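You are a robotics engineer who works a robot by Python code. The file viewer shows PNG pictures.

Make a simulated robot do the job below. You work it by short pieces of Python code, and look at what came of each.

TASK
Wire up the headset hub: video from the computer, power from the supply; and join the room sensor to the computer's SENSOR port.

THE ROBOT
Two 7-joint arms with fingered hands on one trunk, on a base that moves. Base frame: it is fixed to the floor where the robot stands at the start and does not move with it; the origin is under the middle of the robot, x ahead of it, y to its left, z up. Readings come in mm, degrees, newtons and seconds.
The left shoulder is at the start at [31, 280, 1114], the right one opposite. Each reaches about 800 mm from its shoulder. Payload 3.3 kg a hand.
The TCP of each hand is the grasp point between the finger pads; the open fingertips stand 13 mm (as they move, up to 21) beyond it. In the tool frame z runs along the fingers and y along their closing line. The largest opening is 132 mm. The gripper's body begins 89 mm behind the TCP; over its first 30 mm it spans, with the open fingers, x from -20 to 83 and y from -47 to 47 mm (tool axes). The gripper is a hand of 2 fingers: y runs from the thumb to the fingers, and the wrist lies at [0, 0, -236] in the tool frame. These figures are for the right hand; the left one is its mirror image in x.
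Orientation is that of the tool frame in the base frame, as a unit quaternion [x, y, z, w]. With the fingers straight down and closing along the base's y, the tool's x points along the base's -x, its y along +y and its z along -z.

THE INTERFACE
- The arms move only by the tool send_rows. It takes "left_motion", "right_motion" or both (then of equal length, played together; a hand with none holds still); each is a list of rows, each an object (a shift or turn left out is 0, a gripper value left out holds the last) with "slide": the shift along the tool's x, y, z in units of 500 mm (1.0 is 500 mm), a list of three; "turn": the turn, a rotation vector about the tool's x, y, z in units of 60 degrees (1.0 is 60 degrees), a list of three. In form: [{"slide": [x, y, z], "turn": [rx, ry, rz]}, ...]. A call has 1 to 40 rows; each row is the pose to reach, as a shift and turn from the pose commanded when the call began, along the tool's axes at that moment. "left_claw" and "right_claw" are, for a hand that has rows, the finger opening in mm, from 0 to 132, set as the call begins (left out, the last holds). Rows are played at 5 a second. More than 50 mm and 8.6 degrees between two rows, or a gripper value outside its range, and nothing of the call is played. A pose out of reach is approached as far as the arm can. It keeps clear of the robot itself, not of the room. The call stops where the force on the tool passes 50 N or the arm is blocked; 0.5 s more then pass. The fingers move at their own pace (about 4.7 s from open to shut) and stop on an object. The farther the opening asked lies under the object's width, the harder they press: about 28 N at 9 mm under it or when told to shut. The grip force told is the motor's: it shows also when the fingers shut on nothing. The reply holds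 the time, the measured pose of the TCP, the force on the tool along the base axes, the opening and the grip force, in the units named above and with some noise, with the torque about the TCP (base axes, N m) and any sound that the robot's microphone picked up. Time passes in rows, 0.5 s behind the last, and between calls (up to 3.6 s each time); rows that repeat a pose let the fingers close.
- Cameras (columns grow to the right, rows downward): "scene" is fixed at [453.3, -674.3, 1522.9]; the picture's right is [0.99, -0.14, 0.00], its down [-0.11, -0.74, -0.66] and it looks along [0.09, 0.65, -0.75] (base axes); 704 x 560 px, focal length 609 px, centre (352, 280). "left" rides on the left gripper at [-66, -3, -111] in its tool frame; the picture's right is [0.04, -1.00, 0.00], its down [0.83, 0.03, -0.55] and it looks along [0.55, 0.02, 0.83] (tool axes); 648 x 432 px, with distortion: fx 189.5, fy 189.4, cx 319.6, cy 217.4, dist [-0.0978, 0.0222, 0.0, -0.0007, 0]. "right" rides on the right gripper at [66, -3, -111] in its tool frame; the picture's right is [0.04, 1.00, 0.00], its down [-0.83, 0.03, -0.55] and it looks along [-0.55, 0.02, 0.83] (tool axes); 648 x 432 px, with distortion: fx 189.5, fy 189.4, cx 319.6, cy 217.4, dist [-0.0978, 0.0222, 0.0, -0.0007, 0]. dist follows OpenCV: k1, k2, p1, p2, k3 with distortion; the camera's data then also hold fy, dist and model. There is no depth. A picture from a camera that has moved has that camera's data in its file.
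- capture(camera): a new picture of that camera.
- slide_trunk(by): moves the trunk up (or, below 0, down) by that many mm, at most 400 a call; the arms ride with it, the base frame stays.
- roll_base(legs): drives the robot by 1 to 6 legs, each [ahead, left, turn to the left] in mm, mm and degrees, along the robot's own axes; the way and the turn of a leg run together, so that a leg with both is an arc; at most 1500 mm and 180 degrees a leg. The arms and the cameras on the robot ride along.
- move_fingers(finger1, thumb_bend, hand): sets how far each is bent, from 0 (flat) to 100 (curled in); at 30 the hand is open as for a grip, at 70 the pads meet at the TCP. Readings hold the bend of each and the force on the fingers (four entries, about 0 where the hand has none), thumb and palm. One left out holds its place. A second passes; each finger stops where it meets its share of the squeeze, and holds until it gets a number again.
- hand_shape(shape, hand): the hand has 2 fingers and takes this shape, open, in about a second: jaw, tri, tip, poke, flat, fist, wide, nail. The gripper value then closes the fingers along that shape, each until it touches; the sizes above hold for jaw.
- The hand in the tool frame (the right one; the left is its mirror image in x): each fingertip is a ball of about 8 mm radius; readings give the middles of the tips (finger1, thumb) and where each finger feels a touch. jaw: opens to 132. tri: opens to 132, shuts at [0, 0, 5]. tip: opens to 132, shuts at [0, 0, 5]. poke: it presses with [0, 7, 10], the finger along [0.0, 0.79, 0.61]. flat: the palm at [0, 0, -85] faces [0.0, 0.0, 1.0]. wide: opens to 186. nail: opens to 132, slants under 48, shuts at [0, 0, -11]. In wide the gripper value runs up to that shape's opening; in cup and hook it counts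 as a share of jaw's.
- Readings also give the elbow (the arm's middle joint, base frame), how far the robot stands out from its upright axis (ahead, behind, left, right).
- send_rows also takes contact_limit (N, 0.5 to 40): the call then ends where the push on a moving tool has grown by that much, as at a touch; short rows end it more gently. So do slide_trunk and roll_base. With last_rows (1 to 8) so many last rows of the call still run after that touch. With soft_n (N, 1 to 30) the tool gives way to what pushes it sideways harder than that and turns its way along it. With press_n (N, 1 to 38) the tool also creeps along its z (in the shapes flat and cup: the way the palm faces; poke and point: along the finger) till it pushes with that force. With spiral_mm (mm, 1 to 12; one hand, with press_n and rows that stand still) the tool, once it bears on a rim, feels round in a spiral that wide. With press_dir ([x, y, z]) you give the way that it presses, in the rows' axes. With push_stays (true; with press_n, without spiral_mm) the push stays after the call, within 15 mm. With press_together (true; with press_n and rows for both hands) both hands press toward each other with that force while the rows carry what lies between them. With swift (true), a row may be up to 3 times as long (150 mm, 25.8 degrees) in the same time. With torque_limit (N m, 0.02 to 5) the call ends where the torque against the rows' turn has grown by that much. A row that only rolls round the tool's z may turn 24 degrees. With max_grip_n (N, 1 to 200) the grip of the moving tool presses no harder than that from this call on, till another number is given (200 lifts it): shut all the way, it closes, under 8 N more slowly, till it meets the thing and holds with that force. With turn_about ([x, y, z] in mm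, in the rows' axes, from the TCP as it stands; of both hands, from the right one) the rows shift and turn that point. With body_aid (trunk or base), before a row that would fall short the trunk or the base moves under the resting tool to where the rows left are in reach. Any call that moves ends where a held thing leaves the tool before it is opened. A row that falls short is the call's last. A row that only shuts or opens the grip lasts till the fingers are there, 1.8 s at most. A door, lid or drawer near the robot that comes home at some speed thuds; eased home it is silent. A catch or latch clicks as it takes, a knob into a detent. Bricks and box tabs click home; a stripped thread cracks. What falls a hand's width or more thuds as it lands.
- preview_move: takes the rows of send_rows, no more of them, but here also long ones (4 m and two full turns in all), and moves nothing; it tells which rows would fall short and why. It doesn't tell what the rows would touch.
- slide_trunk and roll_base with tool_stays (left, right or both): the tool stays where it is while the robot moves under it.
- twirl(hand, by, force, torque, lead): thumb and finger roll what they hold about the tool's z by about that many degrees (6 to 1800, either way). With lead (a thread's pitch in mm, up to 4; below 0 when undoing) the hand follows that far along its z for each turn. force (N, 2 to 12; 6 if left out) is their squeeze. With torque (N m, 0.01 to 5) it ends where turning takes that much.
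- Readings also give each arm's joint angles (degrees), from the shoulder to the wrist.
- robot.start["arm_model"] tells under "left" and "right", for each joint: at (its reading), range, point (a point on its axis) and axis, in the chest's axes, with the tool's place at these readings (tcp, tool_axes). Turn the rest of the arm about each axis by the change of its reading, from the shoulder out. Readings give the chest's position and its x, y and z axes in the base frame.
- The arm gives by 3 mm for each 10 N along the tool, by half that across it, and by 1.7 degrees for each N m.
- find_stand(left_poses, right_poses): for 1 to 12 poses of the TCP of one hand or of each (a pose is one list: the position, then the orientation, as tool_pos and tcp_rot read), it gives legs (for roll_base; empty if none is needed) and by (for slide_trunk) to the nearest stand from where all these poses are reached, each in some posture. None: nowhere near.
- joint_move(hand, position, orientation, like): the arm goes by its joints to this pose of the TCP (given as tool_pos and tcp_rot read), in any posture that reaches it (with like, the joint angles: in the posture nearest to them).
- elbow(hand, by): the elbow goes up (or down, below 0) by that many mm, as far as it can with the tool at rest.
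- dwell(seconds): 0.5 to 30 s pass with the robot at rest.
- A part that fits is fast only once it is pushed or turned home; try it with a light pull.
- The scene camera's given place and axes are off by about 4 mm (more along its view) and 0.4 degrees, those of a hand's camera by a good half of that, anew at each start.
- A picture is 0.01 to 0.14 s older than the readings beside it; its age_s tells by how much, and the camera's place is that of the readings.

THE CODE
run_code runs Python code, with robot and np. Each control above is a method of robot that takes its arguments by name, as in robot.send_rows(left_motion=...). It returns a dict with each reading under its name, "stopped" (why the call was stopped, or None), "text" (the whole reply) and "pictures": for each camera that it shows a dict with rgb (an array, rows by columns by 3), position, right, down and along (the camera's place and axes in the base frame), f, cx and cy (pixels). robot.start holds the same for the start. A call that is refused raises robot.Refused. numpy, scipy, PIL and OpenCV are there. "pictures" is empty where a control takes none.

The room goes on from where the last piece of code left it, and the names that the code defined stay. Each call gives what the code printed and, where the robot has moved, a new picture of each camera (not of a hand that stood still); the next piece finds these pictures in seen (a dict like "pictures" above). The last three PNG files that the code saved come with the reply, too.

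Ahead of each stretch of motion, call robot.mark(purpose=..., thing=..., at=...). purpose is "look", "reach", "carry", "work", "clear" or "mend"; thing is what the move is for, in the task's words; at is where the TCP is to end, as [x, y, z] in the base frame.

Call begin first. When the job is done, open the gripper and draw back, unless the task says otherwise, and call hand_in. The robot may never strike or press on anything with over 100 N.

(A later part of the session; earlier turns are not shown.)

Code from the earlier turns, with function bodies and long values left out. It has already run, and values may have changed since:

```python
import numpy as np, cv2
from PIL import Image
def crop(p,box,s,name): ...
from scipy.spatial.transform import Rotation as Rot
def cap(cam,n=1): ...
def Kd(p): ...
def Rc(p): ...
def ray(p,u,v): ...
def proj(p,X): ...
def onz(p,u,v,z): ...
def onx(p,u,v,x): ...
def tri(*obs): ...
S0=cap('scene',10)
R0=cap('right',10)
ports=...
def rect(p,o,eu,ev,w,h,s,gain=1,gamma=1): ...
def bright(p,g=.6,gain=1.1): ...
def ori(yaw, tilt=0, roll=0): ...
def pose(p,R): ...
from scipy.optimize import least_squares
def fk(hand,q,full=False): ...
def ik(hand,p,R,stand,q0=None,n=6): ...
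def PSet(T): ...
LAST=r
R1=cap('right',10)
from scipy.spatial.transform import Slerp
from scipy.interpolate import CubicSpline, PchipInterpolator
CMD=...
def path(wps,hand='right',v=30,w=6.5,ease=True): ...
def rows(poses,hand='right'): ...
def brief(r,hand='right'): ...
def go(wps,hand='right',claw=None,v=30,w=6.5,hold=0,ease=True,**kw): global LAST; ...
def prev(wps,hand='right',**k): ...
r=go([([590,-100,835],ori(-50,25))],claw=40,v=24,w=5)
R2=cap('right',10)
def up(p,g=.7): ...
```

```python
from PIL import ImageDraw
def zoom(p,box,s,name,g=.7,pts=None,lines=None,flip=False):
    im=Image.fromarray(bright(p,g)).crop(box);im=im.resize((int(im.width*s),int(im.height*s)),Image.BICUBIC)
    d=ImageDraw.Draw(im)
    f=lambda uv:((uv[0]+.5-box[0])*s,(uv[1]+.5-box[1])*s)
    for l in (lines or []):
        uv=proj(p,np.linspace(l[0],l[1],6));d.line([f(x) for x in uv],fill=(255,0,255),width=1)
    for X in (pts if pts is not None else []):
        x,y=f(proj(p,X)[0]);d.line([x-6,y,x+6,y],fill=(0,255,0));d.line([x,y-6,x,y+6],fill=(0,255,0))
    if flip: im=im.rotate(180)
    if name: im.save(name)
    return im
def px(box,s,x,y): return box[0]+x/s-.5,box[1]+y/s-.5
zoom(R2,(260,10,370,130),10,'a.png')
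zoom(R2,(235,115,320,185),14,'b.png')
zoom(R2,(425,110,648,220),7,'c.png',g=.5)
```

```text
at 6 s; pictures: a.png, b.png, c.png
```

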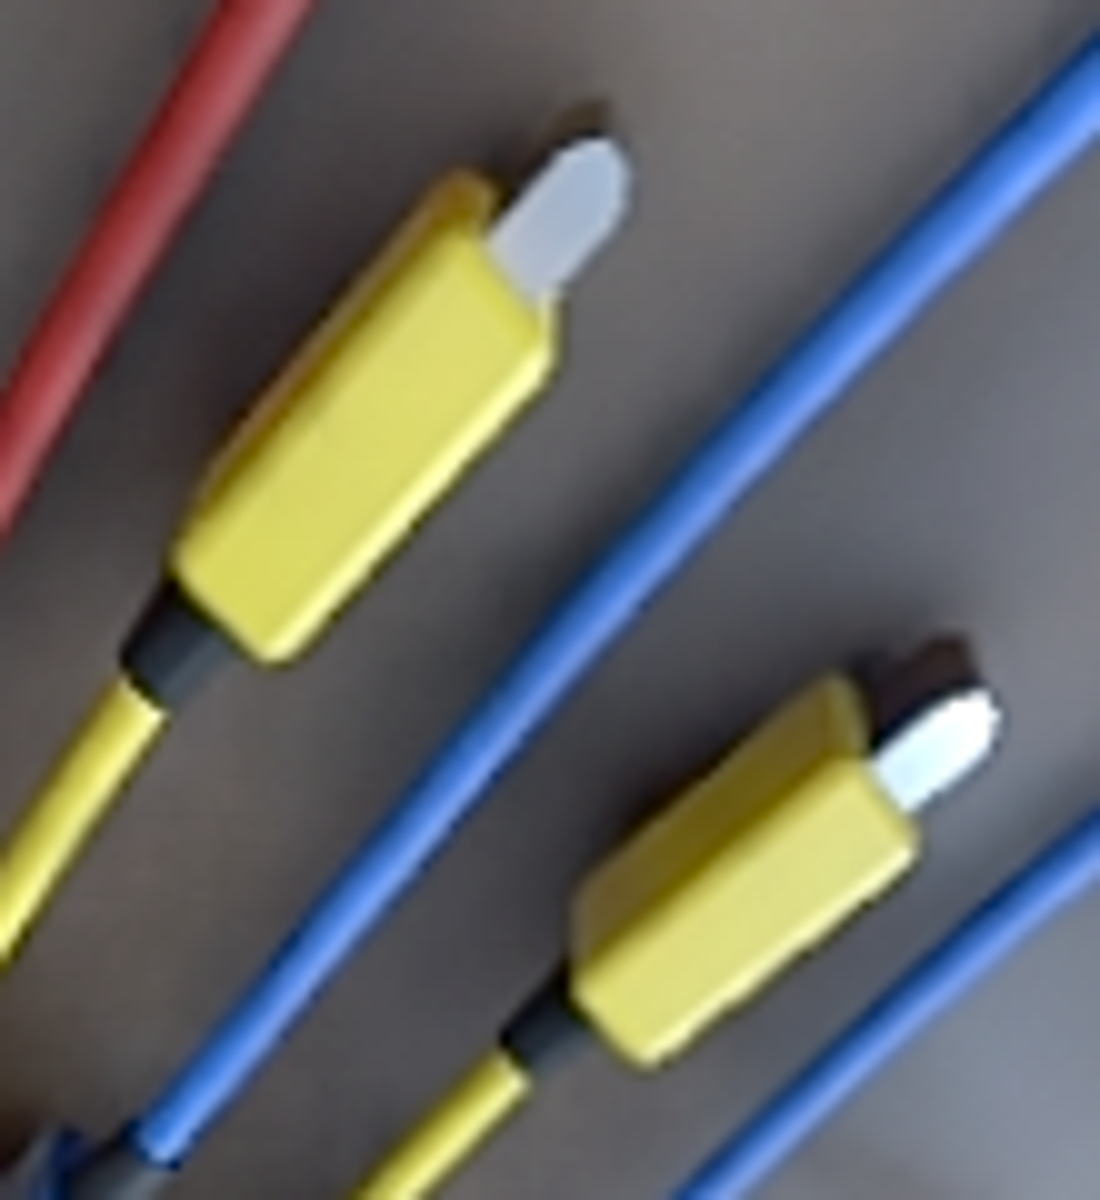

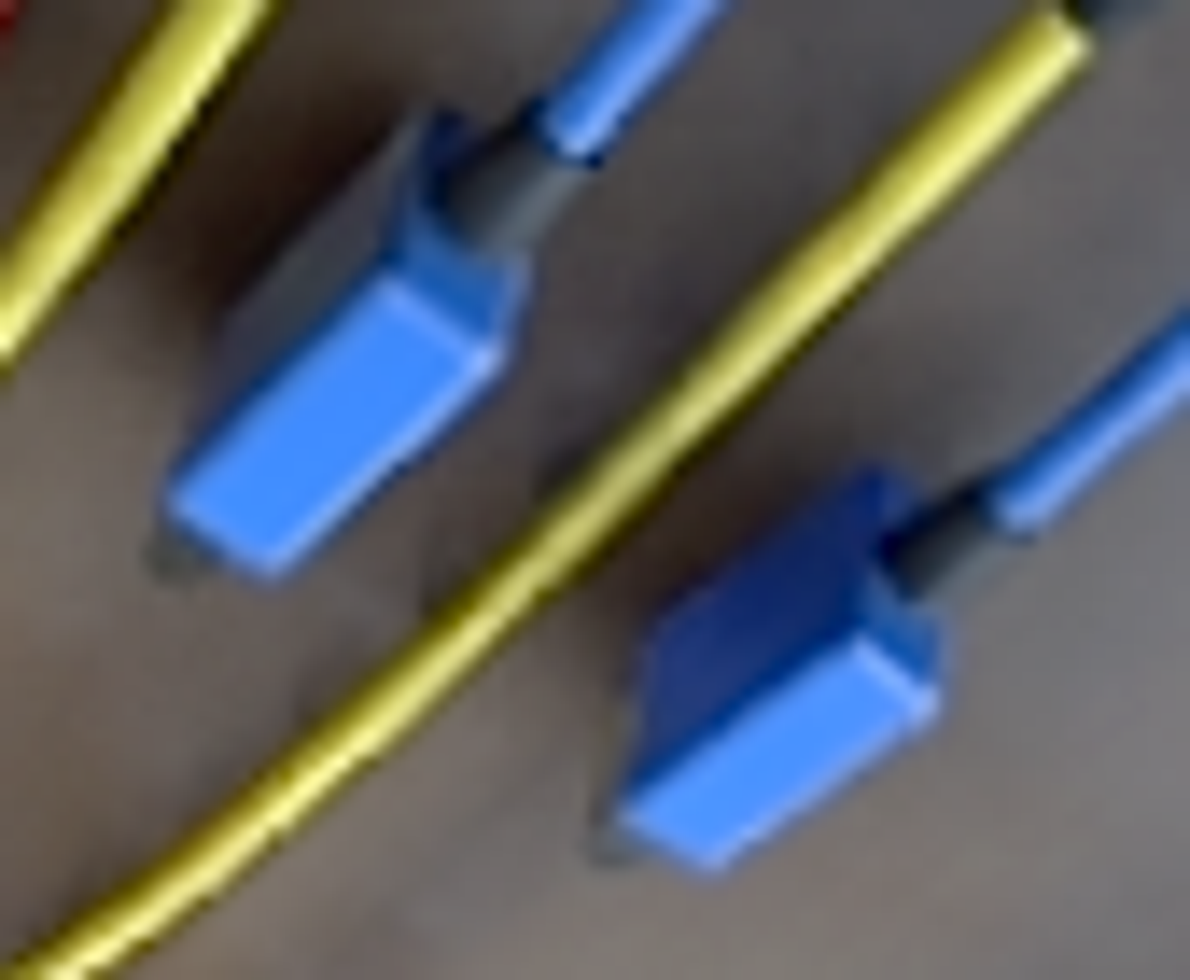

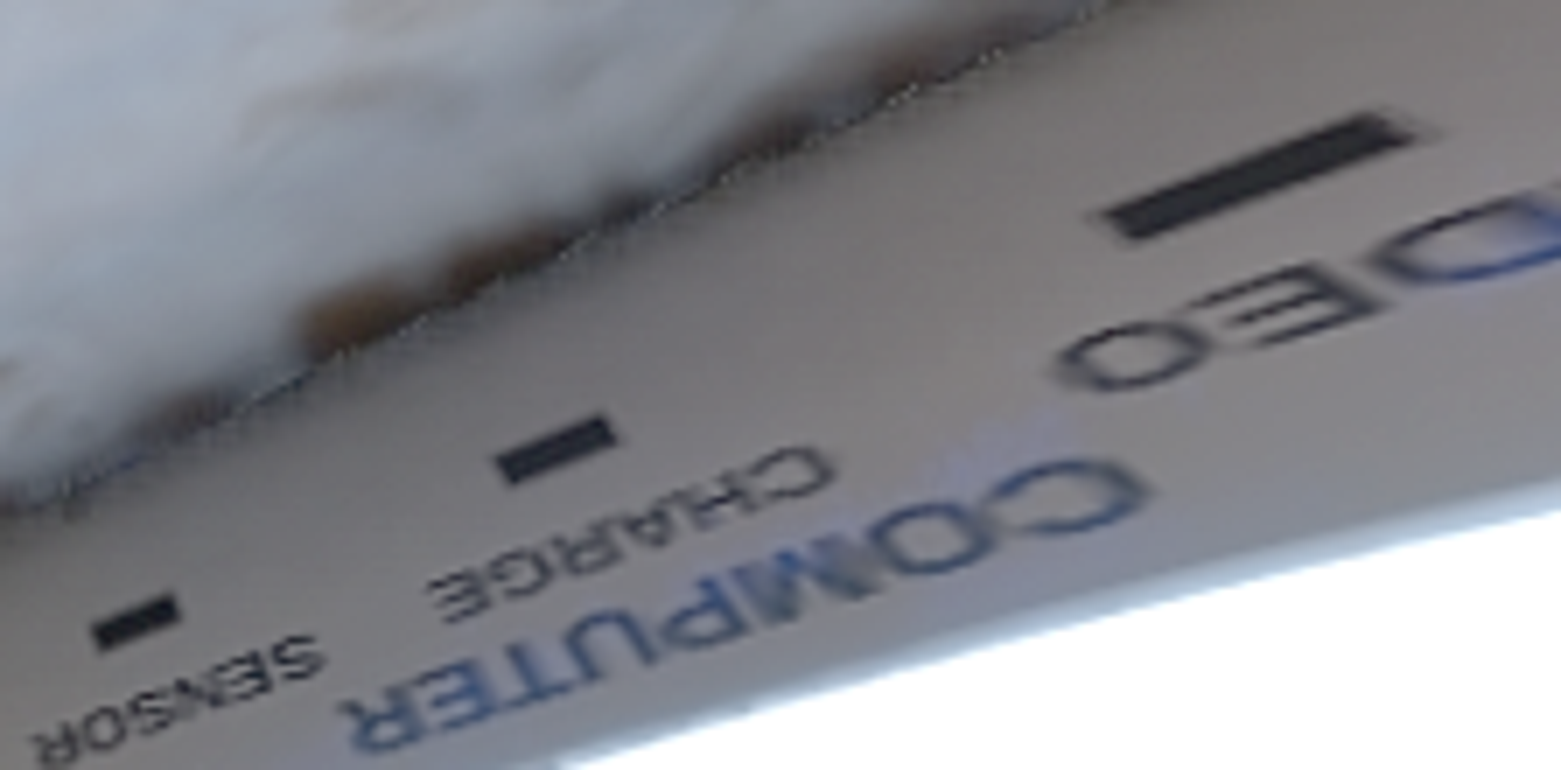

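```python
np.set_printoptions(suppress=True,precision=2,linewidth=150)
bS=(335,290);bA=(260,10);bB=(235,115);bC=(425,110)
D={'b1':((360,685),bB,14,[(160,510),(272,585),(510,360),(388,272)]),'b2':((677,678),bB,14,[(612,818),(712,875),(948,705),(858,635)]),
'y1':((156,230),bA,10,[(172,565),(275,665),(558,345),(445,215)]),'y2':((461,223),bA,10,[(572,990),(648,1068),(922,845),(838,750)])}
for k,(s,b,sc,cs) in D.items():
    c=np.mean([onz(R2,*px(b,sc,*x),753) for x in cs],0);uv=proj(R2,c)[0]
    X,e=tri((S0,*px(bS,12,*s)),(R2,*uv));print(k,X,e)
    C=np.array([onz(R2,*px(b,sc,*x),X[2]) for x in cs]);print(C[:,:2].ravel(),np.linalg.norm(C-np.roll(C,1,0),axis=1))
print('b2 bottom',onx(R2,*px(bB,14,880,465),585), onx(R2,*px(bB,14,858,635),585))
print('y2 bottom',onx(R2,*px(bA,10,828,672),570), onx(R2,*px(bA,10,838,750),570))
print('ytip',[onz(R2,*px(bA,10,*x),749) for x in [(487,240),(540,305),(620,150)]])
f1=lambda x,y:(400-x/8-.5,290-y/8-.5)
PC={'c3':([(1095,215),(1135,243),(1425,137),(1370,108)],f1(535,426)),'c2':([(492,458),(512,488),(622,441),(602,412)],f1(700,446)),'c1':([(90,625),(100,653),(182,617),(172,591)],f1(867,467))}
for k,(cs,a) in PC.items():
    c=np.mean([onx(R2,*px(bC,7,*x),746) for x in cs],0);uv=proj(R2,c)[0]
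    s=ports[k][0];b=ports[k][1]
    X,e=tri((S0,s[0]-.5,s[1]-.5),(R0,b[0]-.5,b[1]-.5),(R1,*a),(R2,*uv));print(k,X,e)
    print(np.array([onx(R2,*px(bC,7,*x),X[0]) for x in cs])[:,1:].ravel())
print('sup',tri((S0,443,189),(R1,*f1(243,389))))
print('comp bottom',onx(R2,*px(bC,7,560,255),746),onx(R2,*px(bC,7,910,92),747.5),onx(R2,*px(bC,7,50,505),744))
```

```text
b1 [ 547.5 -144.5  759.1] [0.2, 0.2]
[ 541.19 -157.98  550.26 -158.94  553.63 -130.8   544.31 -130.16] [27.99  9.12 28.34  9.35]
b2 [ 587.6 -149.   759. ] [0.1, 0.1]
[ 581.18 -162.74  590.6  -162.82  593.59 -135.57  584.63 -134.6 ] [28.35  9.42 27.41  9.01]
y1 [532.2 -64.  754.7] [0.3, 0.3]
[526.07 -77.58 535.11 -78.18 537.92 -50.35 528.44 -50.  ] [27.68  9.06 27.97  9.48]
y2 [573.  -68.8 754.9] [0.3, 0.3]
[566.84 -82.12 575.96 -82.89 578.87 -55.3  569.16 -55.03] [27.19  9.16 27.74  9.71]
b2 bottom [ 585.   -135.32  738.75] [ 585.   -135.23  758.19]
y2 bottom [570.   -55.54 737.98] [570.   -55.61 752.42]
ytip [array([531.66, -50.35, 749.  ]), array([536.39, -50.66, 749.  ]), array([535.02, -41.34, 749.  ])]
c3 [742.5  70.5 771.4] [3.5, 2.7, 3.4, 2.2]
[ 63.17 770.93  63.15 776.59  78.39 776.76  78.65 770.9 ]
c2 [741.1   9.7 771.7] [3.2, 2.2, 3.3, 1.8]
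[  3.69 770.43   3.76 776.54  17.26 776.4   17.37 770.68]
c1 [739.4 -50.7 771.5] [3.1, 2.2, 3.0, 1.5]
[-56.6  770.13 -56.71 776.06 -43.06 775.81 -42.89 770.42]
sup (array([746.7, 182.2, 770.3]), [3.2, 3.2])
comp bottom [746.    25.5  738.37] [747.5   64.07 738.3 ] [744.   -56.26 739.67]
at 6 s; pictures: none, as the robot has not moved
```

```python
prev([([600,-148,778],ori(-96,25)),([603,-145,751],None)])
robot.mark(purpose='reach',thing='video cable plug',at=[600,-148,778])
r=go([([600,-148,778],ori(-96,25))],v=20,w=6)
def shot(n=8):
    p=cap('right',n);p['cmd']=CMD['right'];p['tcp']=(np.array(LAST['right_tool_pos']),Rot.from_quat(LAST['right_tcp_rot']));p['r']=LAST;return p
R3=shot()
zoom(R3,(240,120,400,240),8,'a.png',pts=[[587.6,-149,759],[547.5,-144.5,759]])
print(R3['tcp'][1].inv().apply(R3['position']-R3['tcp'][0]),R3['tcp'][1].inv().as_matrix()@Rc(R3))
```

```text
every row is in reach
right fingertips at the last pose, as now bent (base frame): [[628.0, -149.0, 748.0], [572.0, -143.0, 748.0]]
t 8.3 stopped None
{'tool_pos': [598.5, -146.6, 779.2], 'tcp_rot': [0.727, 0.652, -0.162, 0.144], 'contact_force': [0.4, -0.5, -0.3], 'torque': [-0.03, -0.01, 0.02], 'opening': 39.4, 'grip_force': 0.0, 'shape': 'jaw', 'bend': [58.0, 58.0], 'finger forces': [0.0, 0.0, 0.0, 0.1, 0.0, 0.0], 'fingertips': [[-0.4, 28.4, 5.6], [-0.2, -29.2, 5.2]], 'joint angles': [106.9, 22.1, -135.9, 78.3, -75.9, 10.0, 153.4]}
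>> right joints allow a turn about the tool's z of: [20.0, -330.0]
err [-1.5  1.4  1.2] [-0.02  0.11 -0.25]
[  65.23   -4.93 -111.34] [[ 0.04 -0.83 -0.55]
 [ 1.    0.04  0.02]
 [-0.   -0.55  0.83]]
at 8 s; pictures: scene, right, a.png
```

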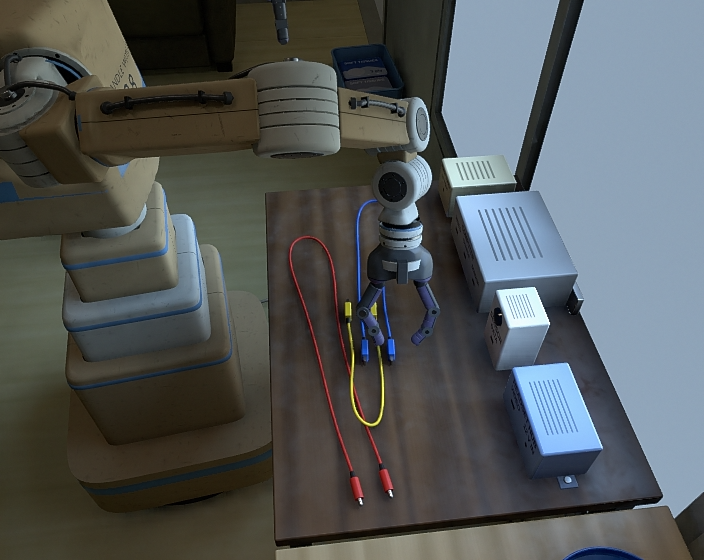

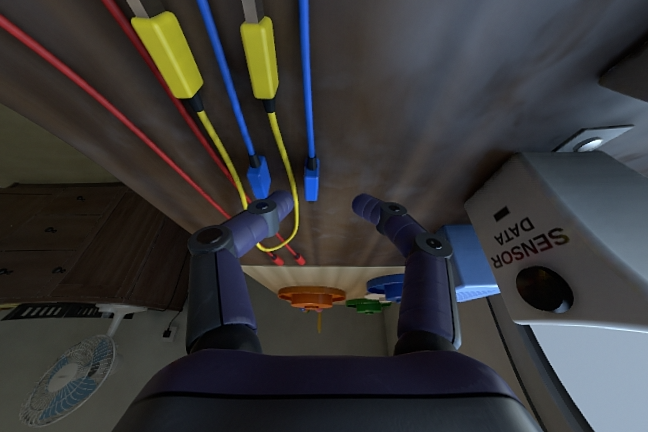

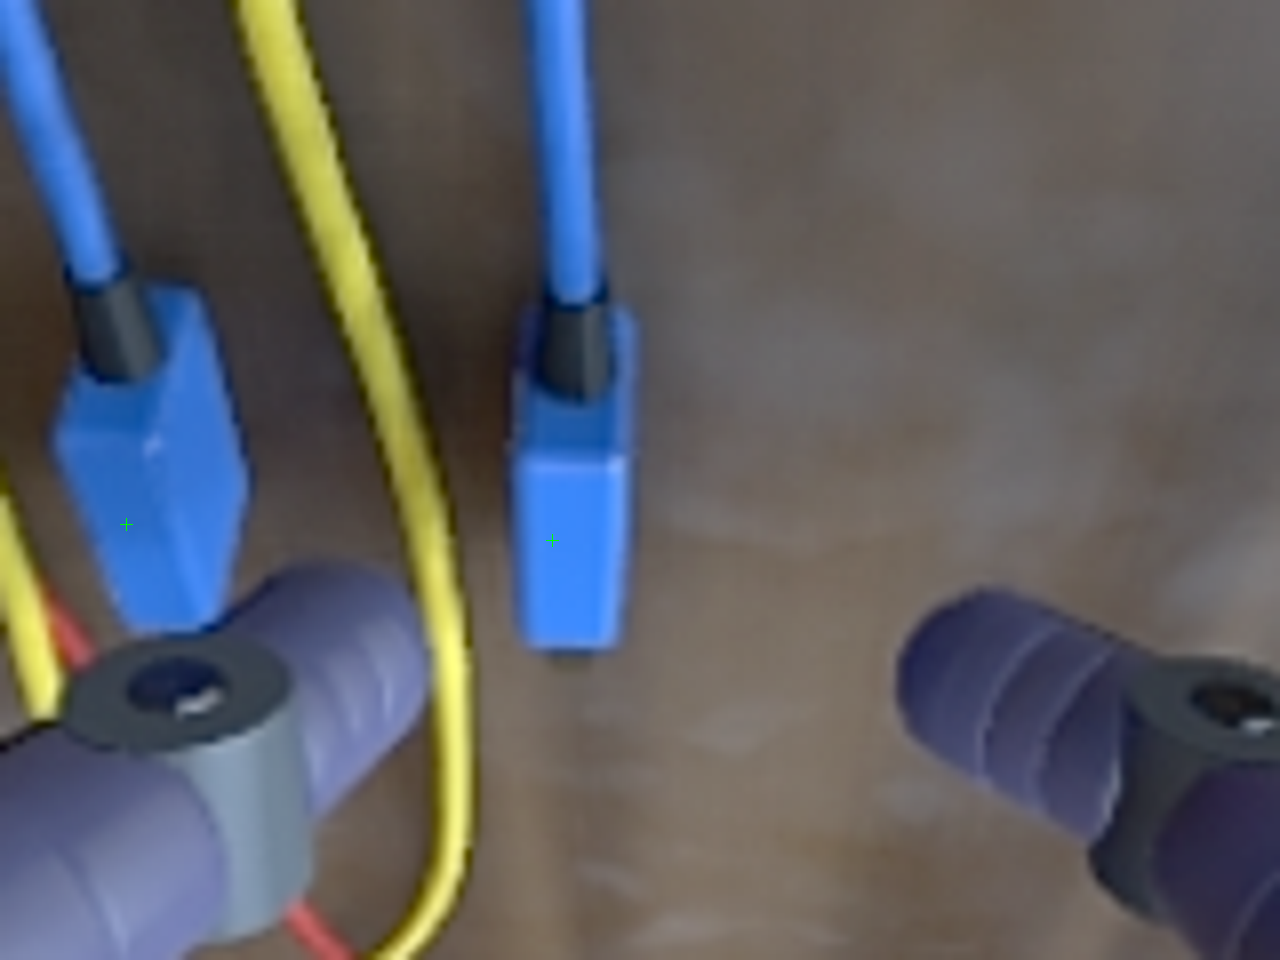

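```python
Ms=[];Ts=[]
for p,(t,R) in [(R0,(robot.start['right_tool_pos'],ori(0))),(R1,([466.2,-9,1088],ori(5.7))),(R2,([588,-99.7,834.7],R2['cmd'][1])),(R3,(R3['tcp'][0],R3['cmd'][1]))]:
    Ms.append(R.inv().as_matrix()@Rc(p));Ts.append(R.inv().apply(p['position']-np.array(t)))
CAMR=Rot.from_matrix(Ms).mean();CAMT=np.array([66.,-3,-111])
print(np.array(Ts),[np.degrees((Rot.from_matrix(m)*CAMR.inv()).as_rotvec()) for m in Ms])
np.set_printoptions(precision=3);print(CAMR.as_matrix().T);np.set_printoptions(precision=2)
def at(p,pose=None):
    t,R=pose if pose is not None else (np.zeros(3),Rot.identity())
    q=dict(p);M=(R*CAMR).as_matrix();q['position']=t+R.apply(CAMT);q['right'],q['down'],q['along']=M.T;return q
def circ(p,c,r,n=24):
    c=np.array(c,float);d=c-p['position'];d/=np.linalg.norm(d);a=np.cross(d,[0.1,1,0]);a/=np.linalg.norm(a);b=np.cross(d,a)
    P=[c+r*(np.cos(t)*a+np.sin(t)*b) for t in np.linspace(0,2*np.pi,n+1)];return list(zip(P[:-1],P[1:]))
def boxl(c,R,lo,hi):
    import itertools
    V=[np.array(v) for v in itertools.product(*zip(lo,hi))]
    return [(c+R.apply(a),c+R.apply(b)) for i,a in enumerate(V) for b in V[i+1:] if (a!=b).sum()==1]
q=at(R3)
zoom(q,(260,170,390,235),11,'a.png',lines=circ(q,[0,28.4,5.3],8)+circ(q,[0,-29.2,5.3],8))
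q3=at(R3,R3['cmd']);q2=at(R2,R2['cmd'])
b3=(240,120)
for a,b in zip([(612,818),(712,875),(948,705),(858,635)],[(522,650),(618,650),(627,458),(512,458)]):
    print(tri((q2,*px(bB,14,*a)),(q3,*px(b3,8,*b))))
print('bottom',tri((q2,*px(bB,14,880,465)),(q3,*px(b3,8,522,308))))
for a,b in zip([(160,510),(272,585),(510,360),(388,272)],[(120,635),(212,632),(157,440),(54,435)]):
    print(tri((q2,*px(bB,14,*a)),(q3,*px(b3,8,*b))))
```

```text
[[  66.5    -2.2  -111.4 ]
 [  68.05   -3.16 -113.  ]
 [  66.25   -2.36 -111.88]
 [  65.3    -4.33 -111.33]] [array([-0.09,  0.  , -0.06]), array([-0.18,  0.05, -0.  ]), array([0.14, 0.11, 0.15]), array([ 0.13, -0.16, -0.08])]
[[ 0.039  0.999  0.001]
 [-0.834  0.033 -0.551]
 [-0.551  0.021  0.835]]
(array([ 585.3, -166.9,  756.3]), [0.5, 0.5])
(array([ 595.2, -167.4,  756. ]), [0.7, 0.7])
(array([ 598.3, -139.9,  755.5]), [0.5, 0.5])
(array([ 588.4, -137.7,  757. ]), [0.5, 0.5])
bottom (array([ 588.2, -137.5,  737.9]), [0.5, 0.5])
(array([ 544.2, -161. ,  757.4]), [0.3, 0.3])
(array([ 553.5, -162.5,  756.4]), [0.1, 0.1])
(array([ 557.1, -134.6,  756.1]), [0.4, 0.4])
(array([ 547.6, -134.1,  755.5]), [0.2, 0.2])
at 8 s; pictures: a.png
```

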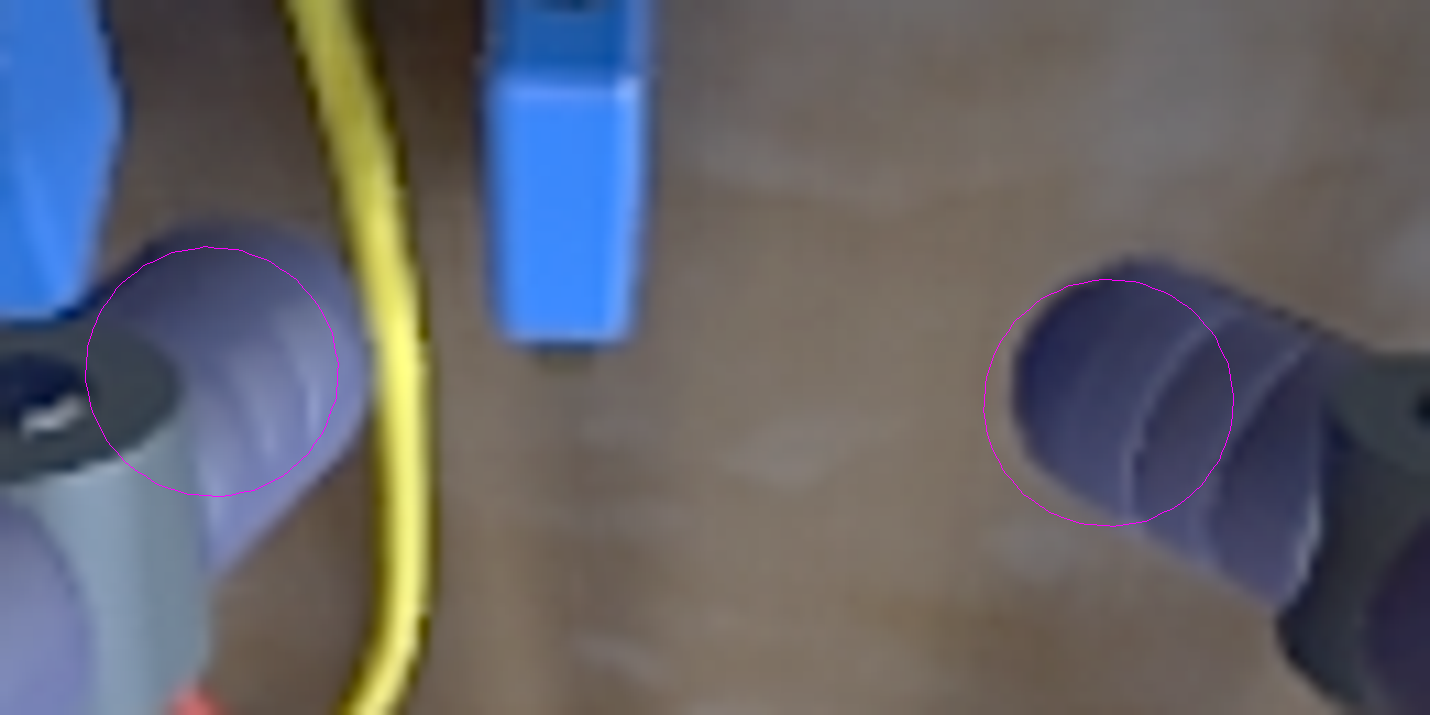

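```python
CAMT=np.array([66.,-3,-111])+CAMR.apply([-1.9,1.4,0])
def ballpose(c,yaw,dy,z,da=0,tilt=25,roll=0):
    # TCP pose such that the middle between the fingertip balls is at c + dy sideways + da along the plug, height z
    R=ori(yaw,tilt,roll);Z=Rot.from_euler('z',yaw,degrees=True)
    m=np.array([c[0],c[1],z])+Z.apply([da,dy,0])
    return (m-R.apply([0,-0.4,5.3]),R)
b2=[590,-153.3]
robot.mark(purpose='work',thing='video cable plug (tip it flat)',at=[float(x) for x in ballpose(b2,-96,26,756,-2)[0]])
r=go([ballpose(b2,-96,9,762,-2),ballpose(b2,-96,12,755,-2),ballpose(b2,-96,26,755.5,-2)],claw=32,v=5)
R4=shot()
zoom(R4,(240,120,400,240),8,'a.png')
```

```text
t 10.4 stopped None
{'tool_pos': [615.6, -150.1, 762.4], 'tcp_rot': [0.725, 0.654, -0.162, 0.145], 'contact_force': [-0.2, 0.2, 0.0], 'torque': [0.01, 0.04, -0.02], 'opening': 30.3, 'grip_force': 0.1, 'shape': 'jaw', 'bend': [61.0, 61.0], 'finger forces': [0.1, 0.0, 0.1, 0.0, 0.7, 0.1], 'fingertips': [[0.2, 23.3, 5.3], [-0.4, -24.4, 5.5]], 'touch': [None, [3.5, -21.7, 12.3]], 'joint angles': [103.0, 19.4, -137.3, 69.2, -73.9, 11.4, 148.8]}
>> right joints allow a turn about the tool's z of: [30.0, -320.0]
err [-1.1  1.7  2.1] [-0.1   0.1   0.08]
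at 10 s; pictures: scene, right, a.png
```

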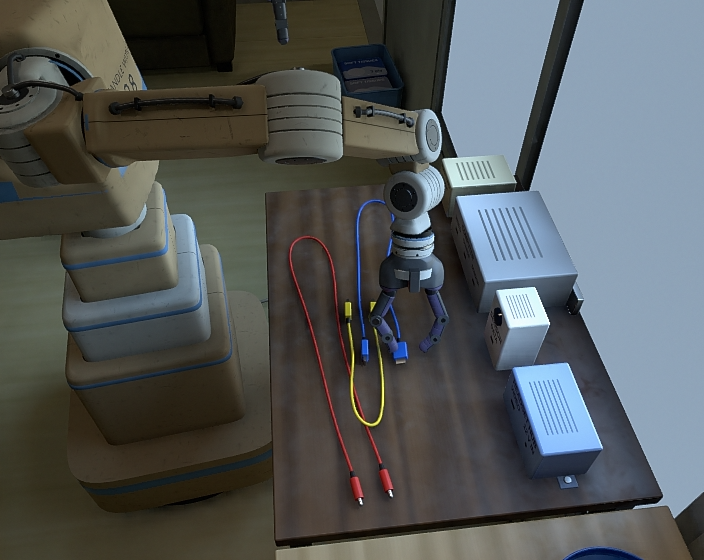

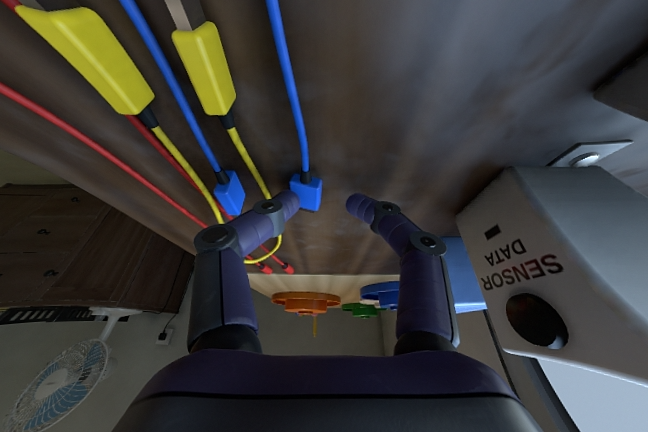

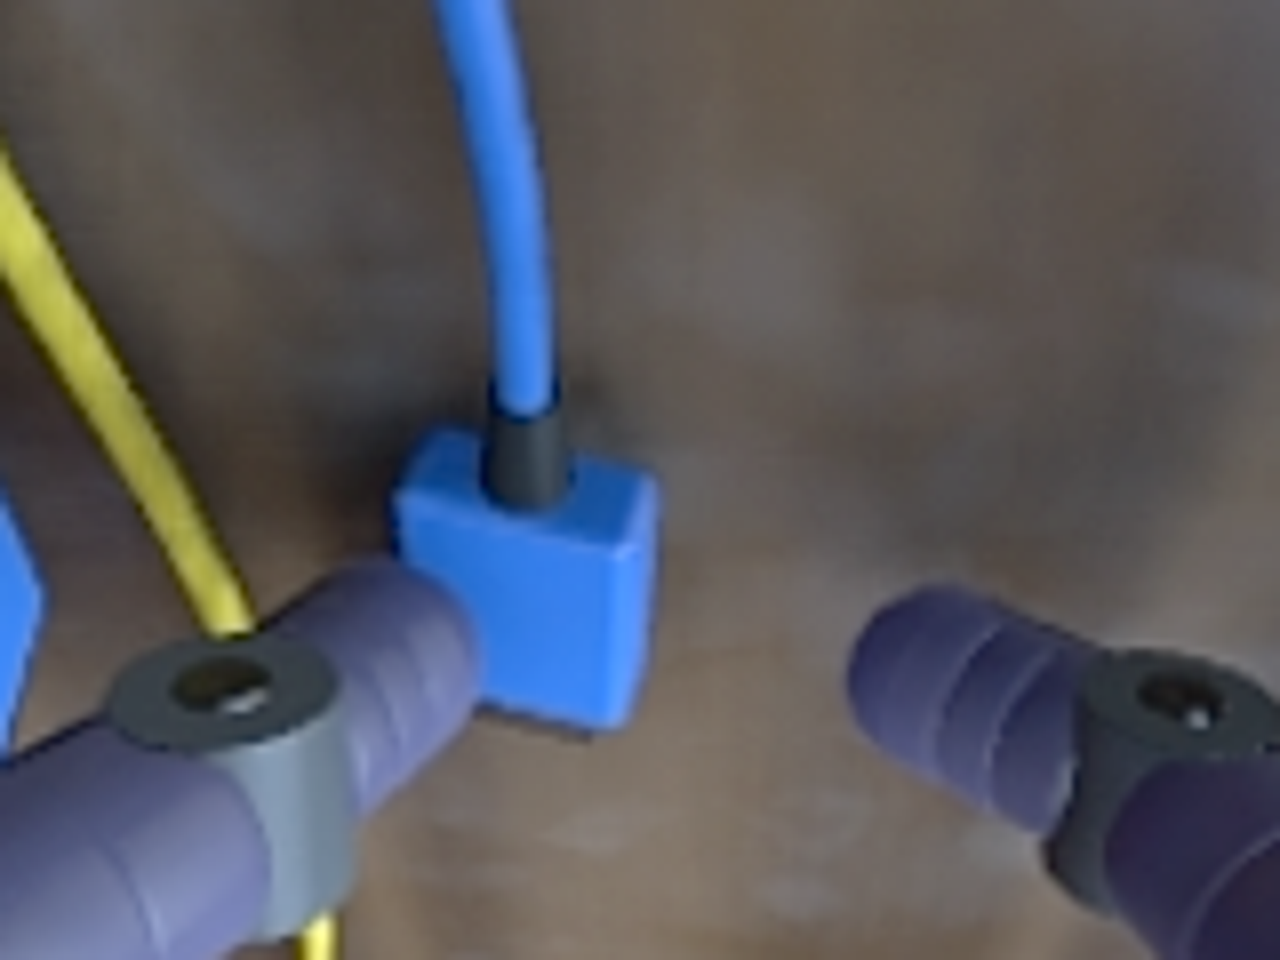

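```python
def fitbox(q,box,s,obs,c0,e0,prior=(.02,.02,.02,.01,.01,.01)):
    X=np.array([o[0] for o in obs],float);U=np.array([px(box,s,*o[1]) for o in obs])
    x0=np.r_[c0,e0].astype(float)
    def f(x):
        R=Rot.from_euler('ZYX',x[3:],degrees=True);return np.r_[(proj(q,x[:3]+R.apply(X))-U).ravel(),(x-x0)*prior]
    o=least_squares(f,x0);print('pose',o.x,'rms',np.sqrt(np.mean(o.fun[:-6]**2)).round(2))
    return o.x[:3],Rot.from_euler('ZYX',o.x[3:],degrees=True)
q4=at(R4,R4['cmd'])
c,Rp=fitbox(q4,b3,8,[((-14,-10,5),(393,490)),((-14,10,5),(618,550)),((-14,10,-5),(664,478)),((-14,-10,-5),(440,423)),((14,10,5),(608,732))],[603,-155,745],[-96,0,19])
print('pivot',c+Rp.apply([0,-10,-5]),c+Rp.apply([-14,-10,-5]),c+Rp.apply([14,-10,-5]))
t,R=R4['cmd'];print('thumb',t+R.apply([0,-24.4,5.3]))
zoom(q4,(270,150,350,225),12,'a.png',lines=boxl(c,Rp,(-14,-10,-5),(14,10,5))+circ(q4,t+R.apply([0,-24.4,5.3]),8.5))
S4=cap('scene',8);zoom(S4,(335,180,450,375),6,'b.png')
```

```text
pose [ 603.11 -156.95  743.43  -96.88    0.06   16.68] rms 0.65
pivot [ 595.02 -155.97  735.77] [ 596.7  -142.07  735.79] [ 593.34 -169.87  735.76]
thumb [ 592.2  -151.52  755.5 ]
at 10 s; pictures: a.png, b.png
```

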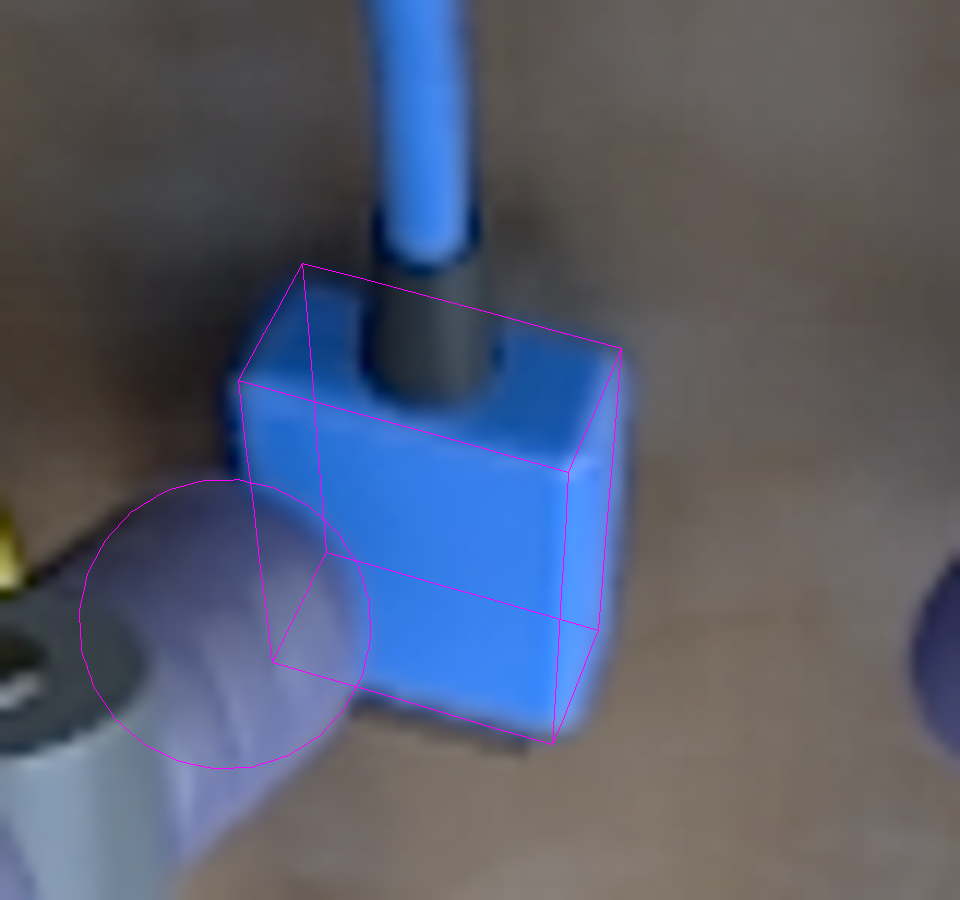

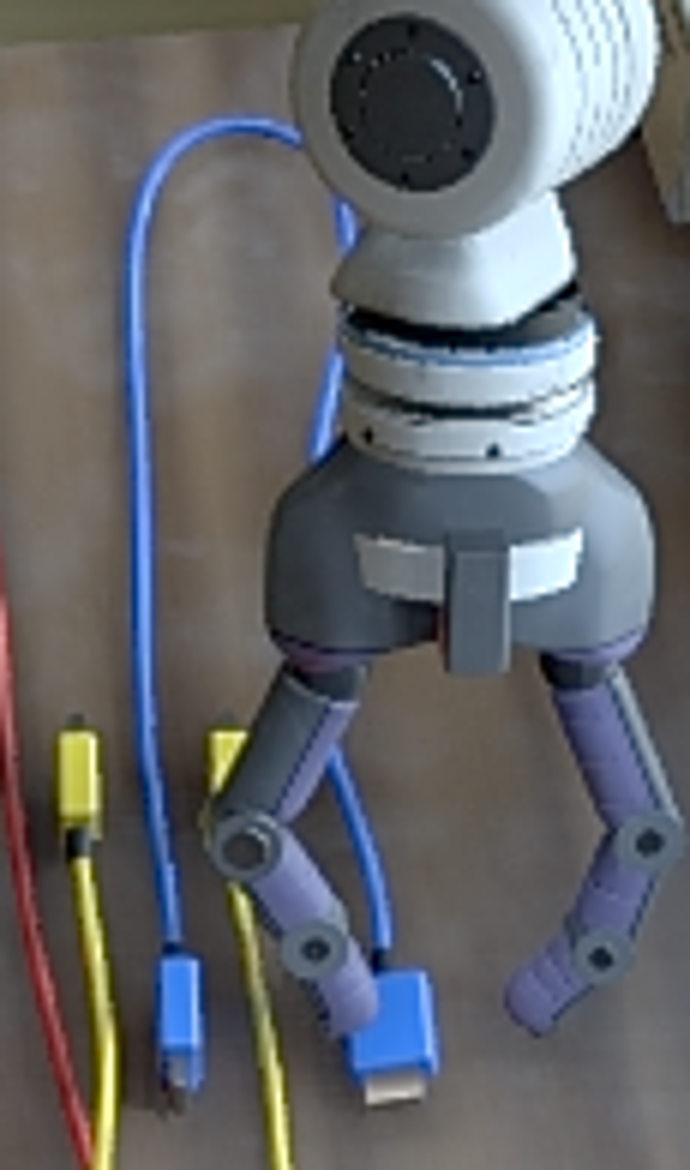

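```python
Pv=[595,-155]
wp=[ballpose(Pv,-96.5,14.4,753,-1.5),ballpose(Pv,-96.5,12,749.7,-1.5),ballpose(Pv,-96.5,11,745,-1.5)]
robot.mark(purpose='reach',thing='video cable plug',at=[float(x) for x in wp[-1][0]])
r=go(wp,claw=24,v=3.5)
R5=shot()
zoom(R5,(240,120,400,240),8,'a.png')
```

```text
t 12.0 stopped None
{'tool_pos': [603.8, -151.4, 760.4], 'tcp_rot': [0.729, 0.648, -0.163, 0.146], 'contact_force': [-5.5, -0.3, 21.8], 'torque': [0.02, -0.14, 0.0], 'opening': 24.4, 'grip_force': 0.1, 'shape': 'jaw', 'bend': [71.0, 62.0], 'finger forces': [21.1, 0.0, 0.1, 0.0, 0.0, 0.1], 'fingertips': [[0.4, 9.9, 0.5], [-0.1, -21.4, 3.9]], 'touch': [[4.7, 6.8, 9.3], None], 'joint angles': [103.0, 21.0, -136.3, 72.7, -74.4, 9.4, 151.3]}
>> right joints allow a turn about the tool's z of: [20.0, -320.0]
err [-3.   1.2 10.6] [-0.3  -0.06 -0.21]
at 12 s; pictures: scene, right, a.png
```

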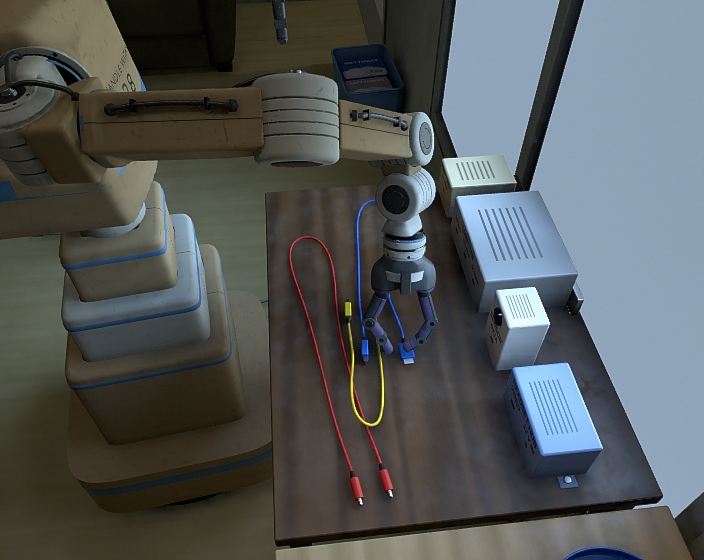

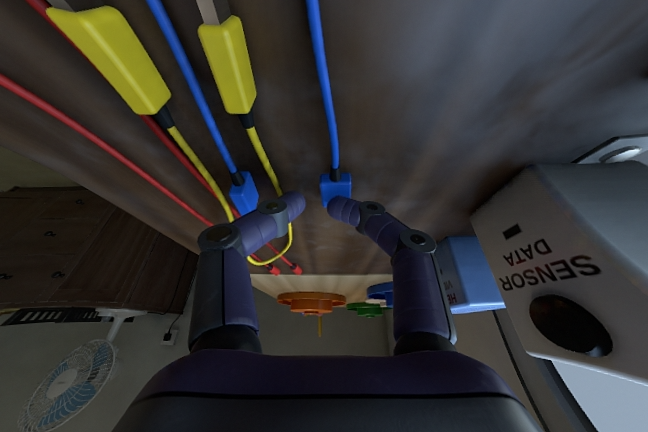

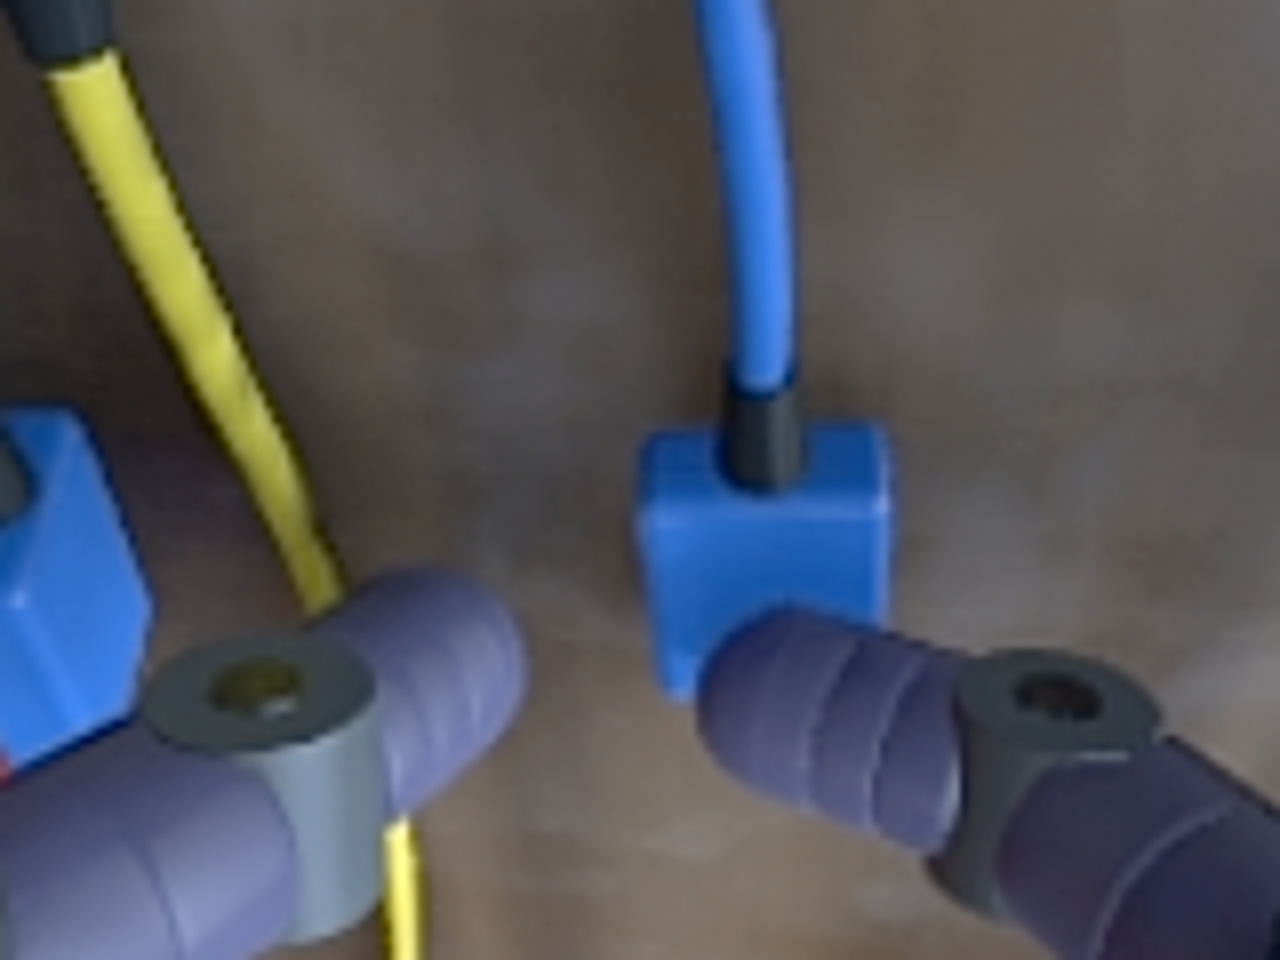

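```python
CMD['right']=(CMD['right'][0]+[-1.5,1.1,1.0],CMD['right'][1])
for p in (R2,R3,R4): p['cmd']=(p['cmd'][0]+[-1.5,1.1,1.0],p['cmd'][1])
q5=at(R5,R5['tcp'])
c,Rp=fitbox(q5,b3,8,[((-14,-10.3,5),(637,515)),((-14,10.3,5),(897,510)),((-14,10.3,-5),(888,420)),((-14,-10.3,-5),(642,428)),((14,-10.3,5),(662,702))],[611,-155,742.7],[-96,0,0],prior=(.02,.02,.3,.01,.3,.3))
wp=[ballpose(c,-96.5,-5,759.5,-1.5)]
robot.mark(purpose='mend',thing='video cable plug',at=[float(x) for x in wp[-1][0]])
r=go(wp,v=5)
R6=shot()
zoom(R6,(240,120,400,240),8,'a.png')
```

```text
pose [ 612.46 -153.74  745.24  -90.61    0.89    0.55] rms 0.28
t 13.3 stopped None
{'tool_pos': [607.5, -149.1, 764.6], 'tcp_rot': [0.729, 0.65, -0.163, 0.141], 'contact_force': [0.8, -0.7, 0.2], 'torque': [-0.02, 0.03, 0.0], 'opening': 26.0, 'grip_force': 0.1, 'shape': 'jaw', 'bend': [62.0, 62.0], 'finger forces': [0.0, 0.0, 0.0, 0.0, 0.0, 0.0], 'fingertips': [[0.1, 20.6, 5.7], [-0.1, -21.4, 3.9]], 'joint angles': [103.8, 20.8, -135.9, 72.2, -75.1, 10.2, 150.4]}
>> right joints allow a turn about the tool's z of: [20.0, -320.0]
err [-0.8  0.4  0.3] [ 0.16  0.35 -0.14]
at 13 s; pictures: scene, right, a.png
```

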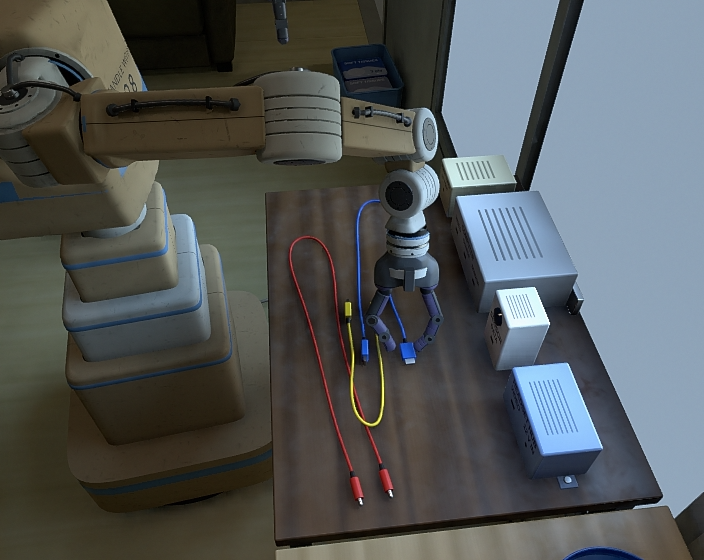

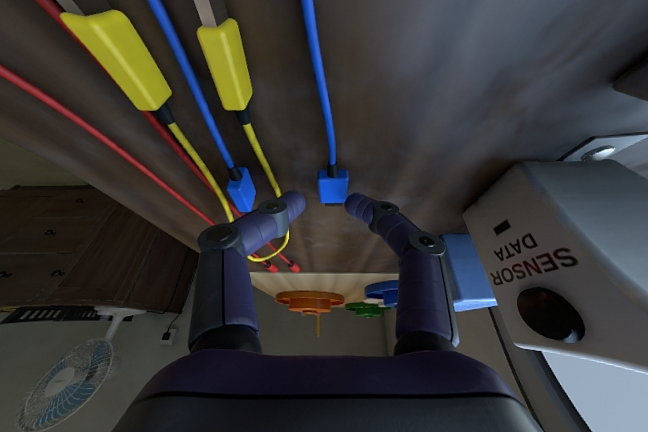

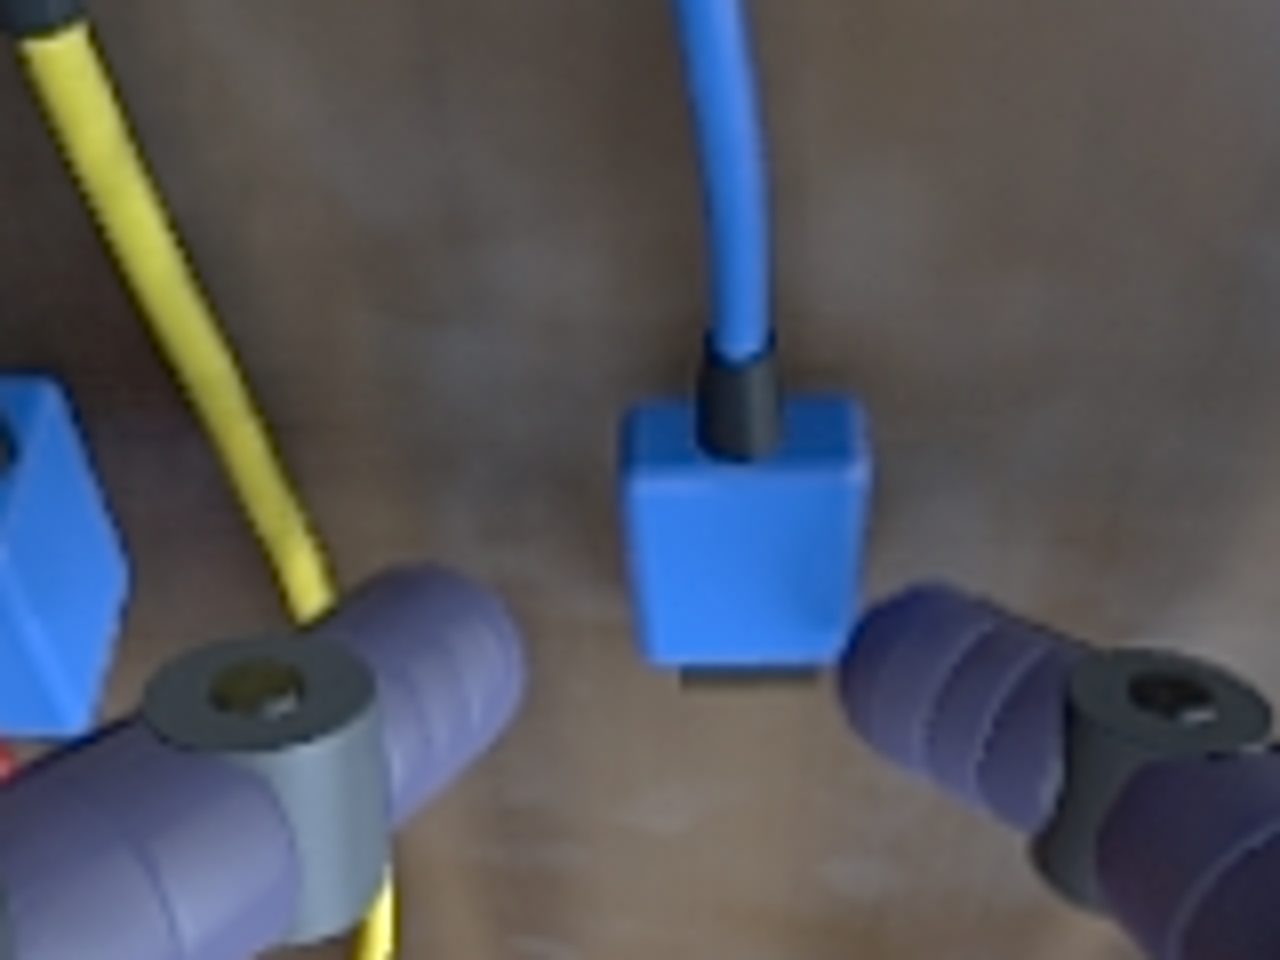

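```python
q6=at(R6,R6['cmd'])
c,Rp=fitbox(q6,b3,8,[((-14,-10.5,5),(618,482)),((-14,10.5,5),(876,474)),((-14,10.5,-5),(864,392)),((-14,-10.5,-5),(620,400)),((14,-10.5,5),(645,667)),((14,10.5,5),(856,663))],[613,-155,742.7],[-90,0,0],prior=(.02,.02,.3,.01,.3,.3))
print('tip corners',[Rp.inv().apply(onz(q6,*px(b3,8,*u),c[2]+1.5)-c) for u in [(682,688),(818,686)]])
yaw=Rp.as_euler('ZYX',degrees=True)[0]
wp=[ballpose(c,yaw,0,755,-1),ballpose(c,yaw,0,744.5,-1)]
robot.mark(purpose='reach',thing='video cable plug',at=[float(x) for x in wp[-1][0]])
r=go(wp,claw=32,v=2.5,contact_limit=3)
R7=shot()
zoom(R7,(240,120,400,240),8,'a.png')
```

```text
pose [ 615.28 -152.88  744.15  -90.29    1.47   -0.01] rms 0.34
tip corners [array([21.88, -7.18,  2.06]), array([22.19,  7.16,  2.07])]
t 15.5 stopped stopped in row 9 (right hand): the force on the tool changed by as much as was asked; the commanded pose now lies on the row's line, as far along as the tool got
{'tool_pos': [615.6, -149.0, 754.9], 'tcp_rot': [0.693, 0.688, -0.154, 0.151], 'contact_force': [0.8, -0.3, 0.1], 'torque': [-0.01, -0.02, -0.03], 'opening': 32.6, 'grip_force': 0.2, 'shape': 'jaw', 'bend': [60.0, 60.0], 'finger forces': [0.4, 0.1, 0.0, 0.1, 0.0, 0.0], 'fingertips': [[0.0, 24.1, 4.7], [0.3, -25.1, 3.2]], 'touch': [[4.8, 23.4, 14.5], None], 'joint angles': [103.0, 21.1, -136.4, 73.3, -72.5, 7.3, 146.5]}
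>> right joints allow a turn about the tool's z of: [30.0, -320.0]
>> stopped in row 9 (right hand): the force on the tool changed by as much as was asked; the commanded pose now lies on the row's line, as far along as the tool got
err [-0.1  0.6  5.6] [ 0.09  0.15 -0.16]
at 16 s; pictures: scene, right, a.png
```

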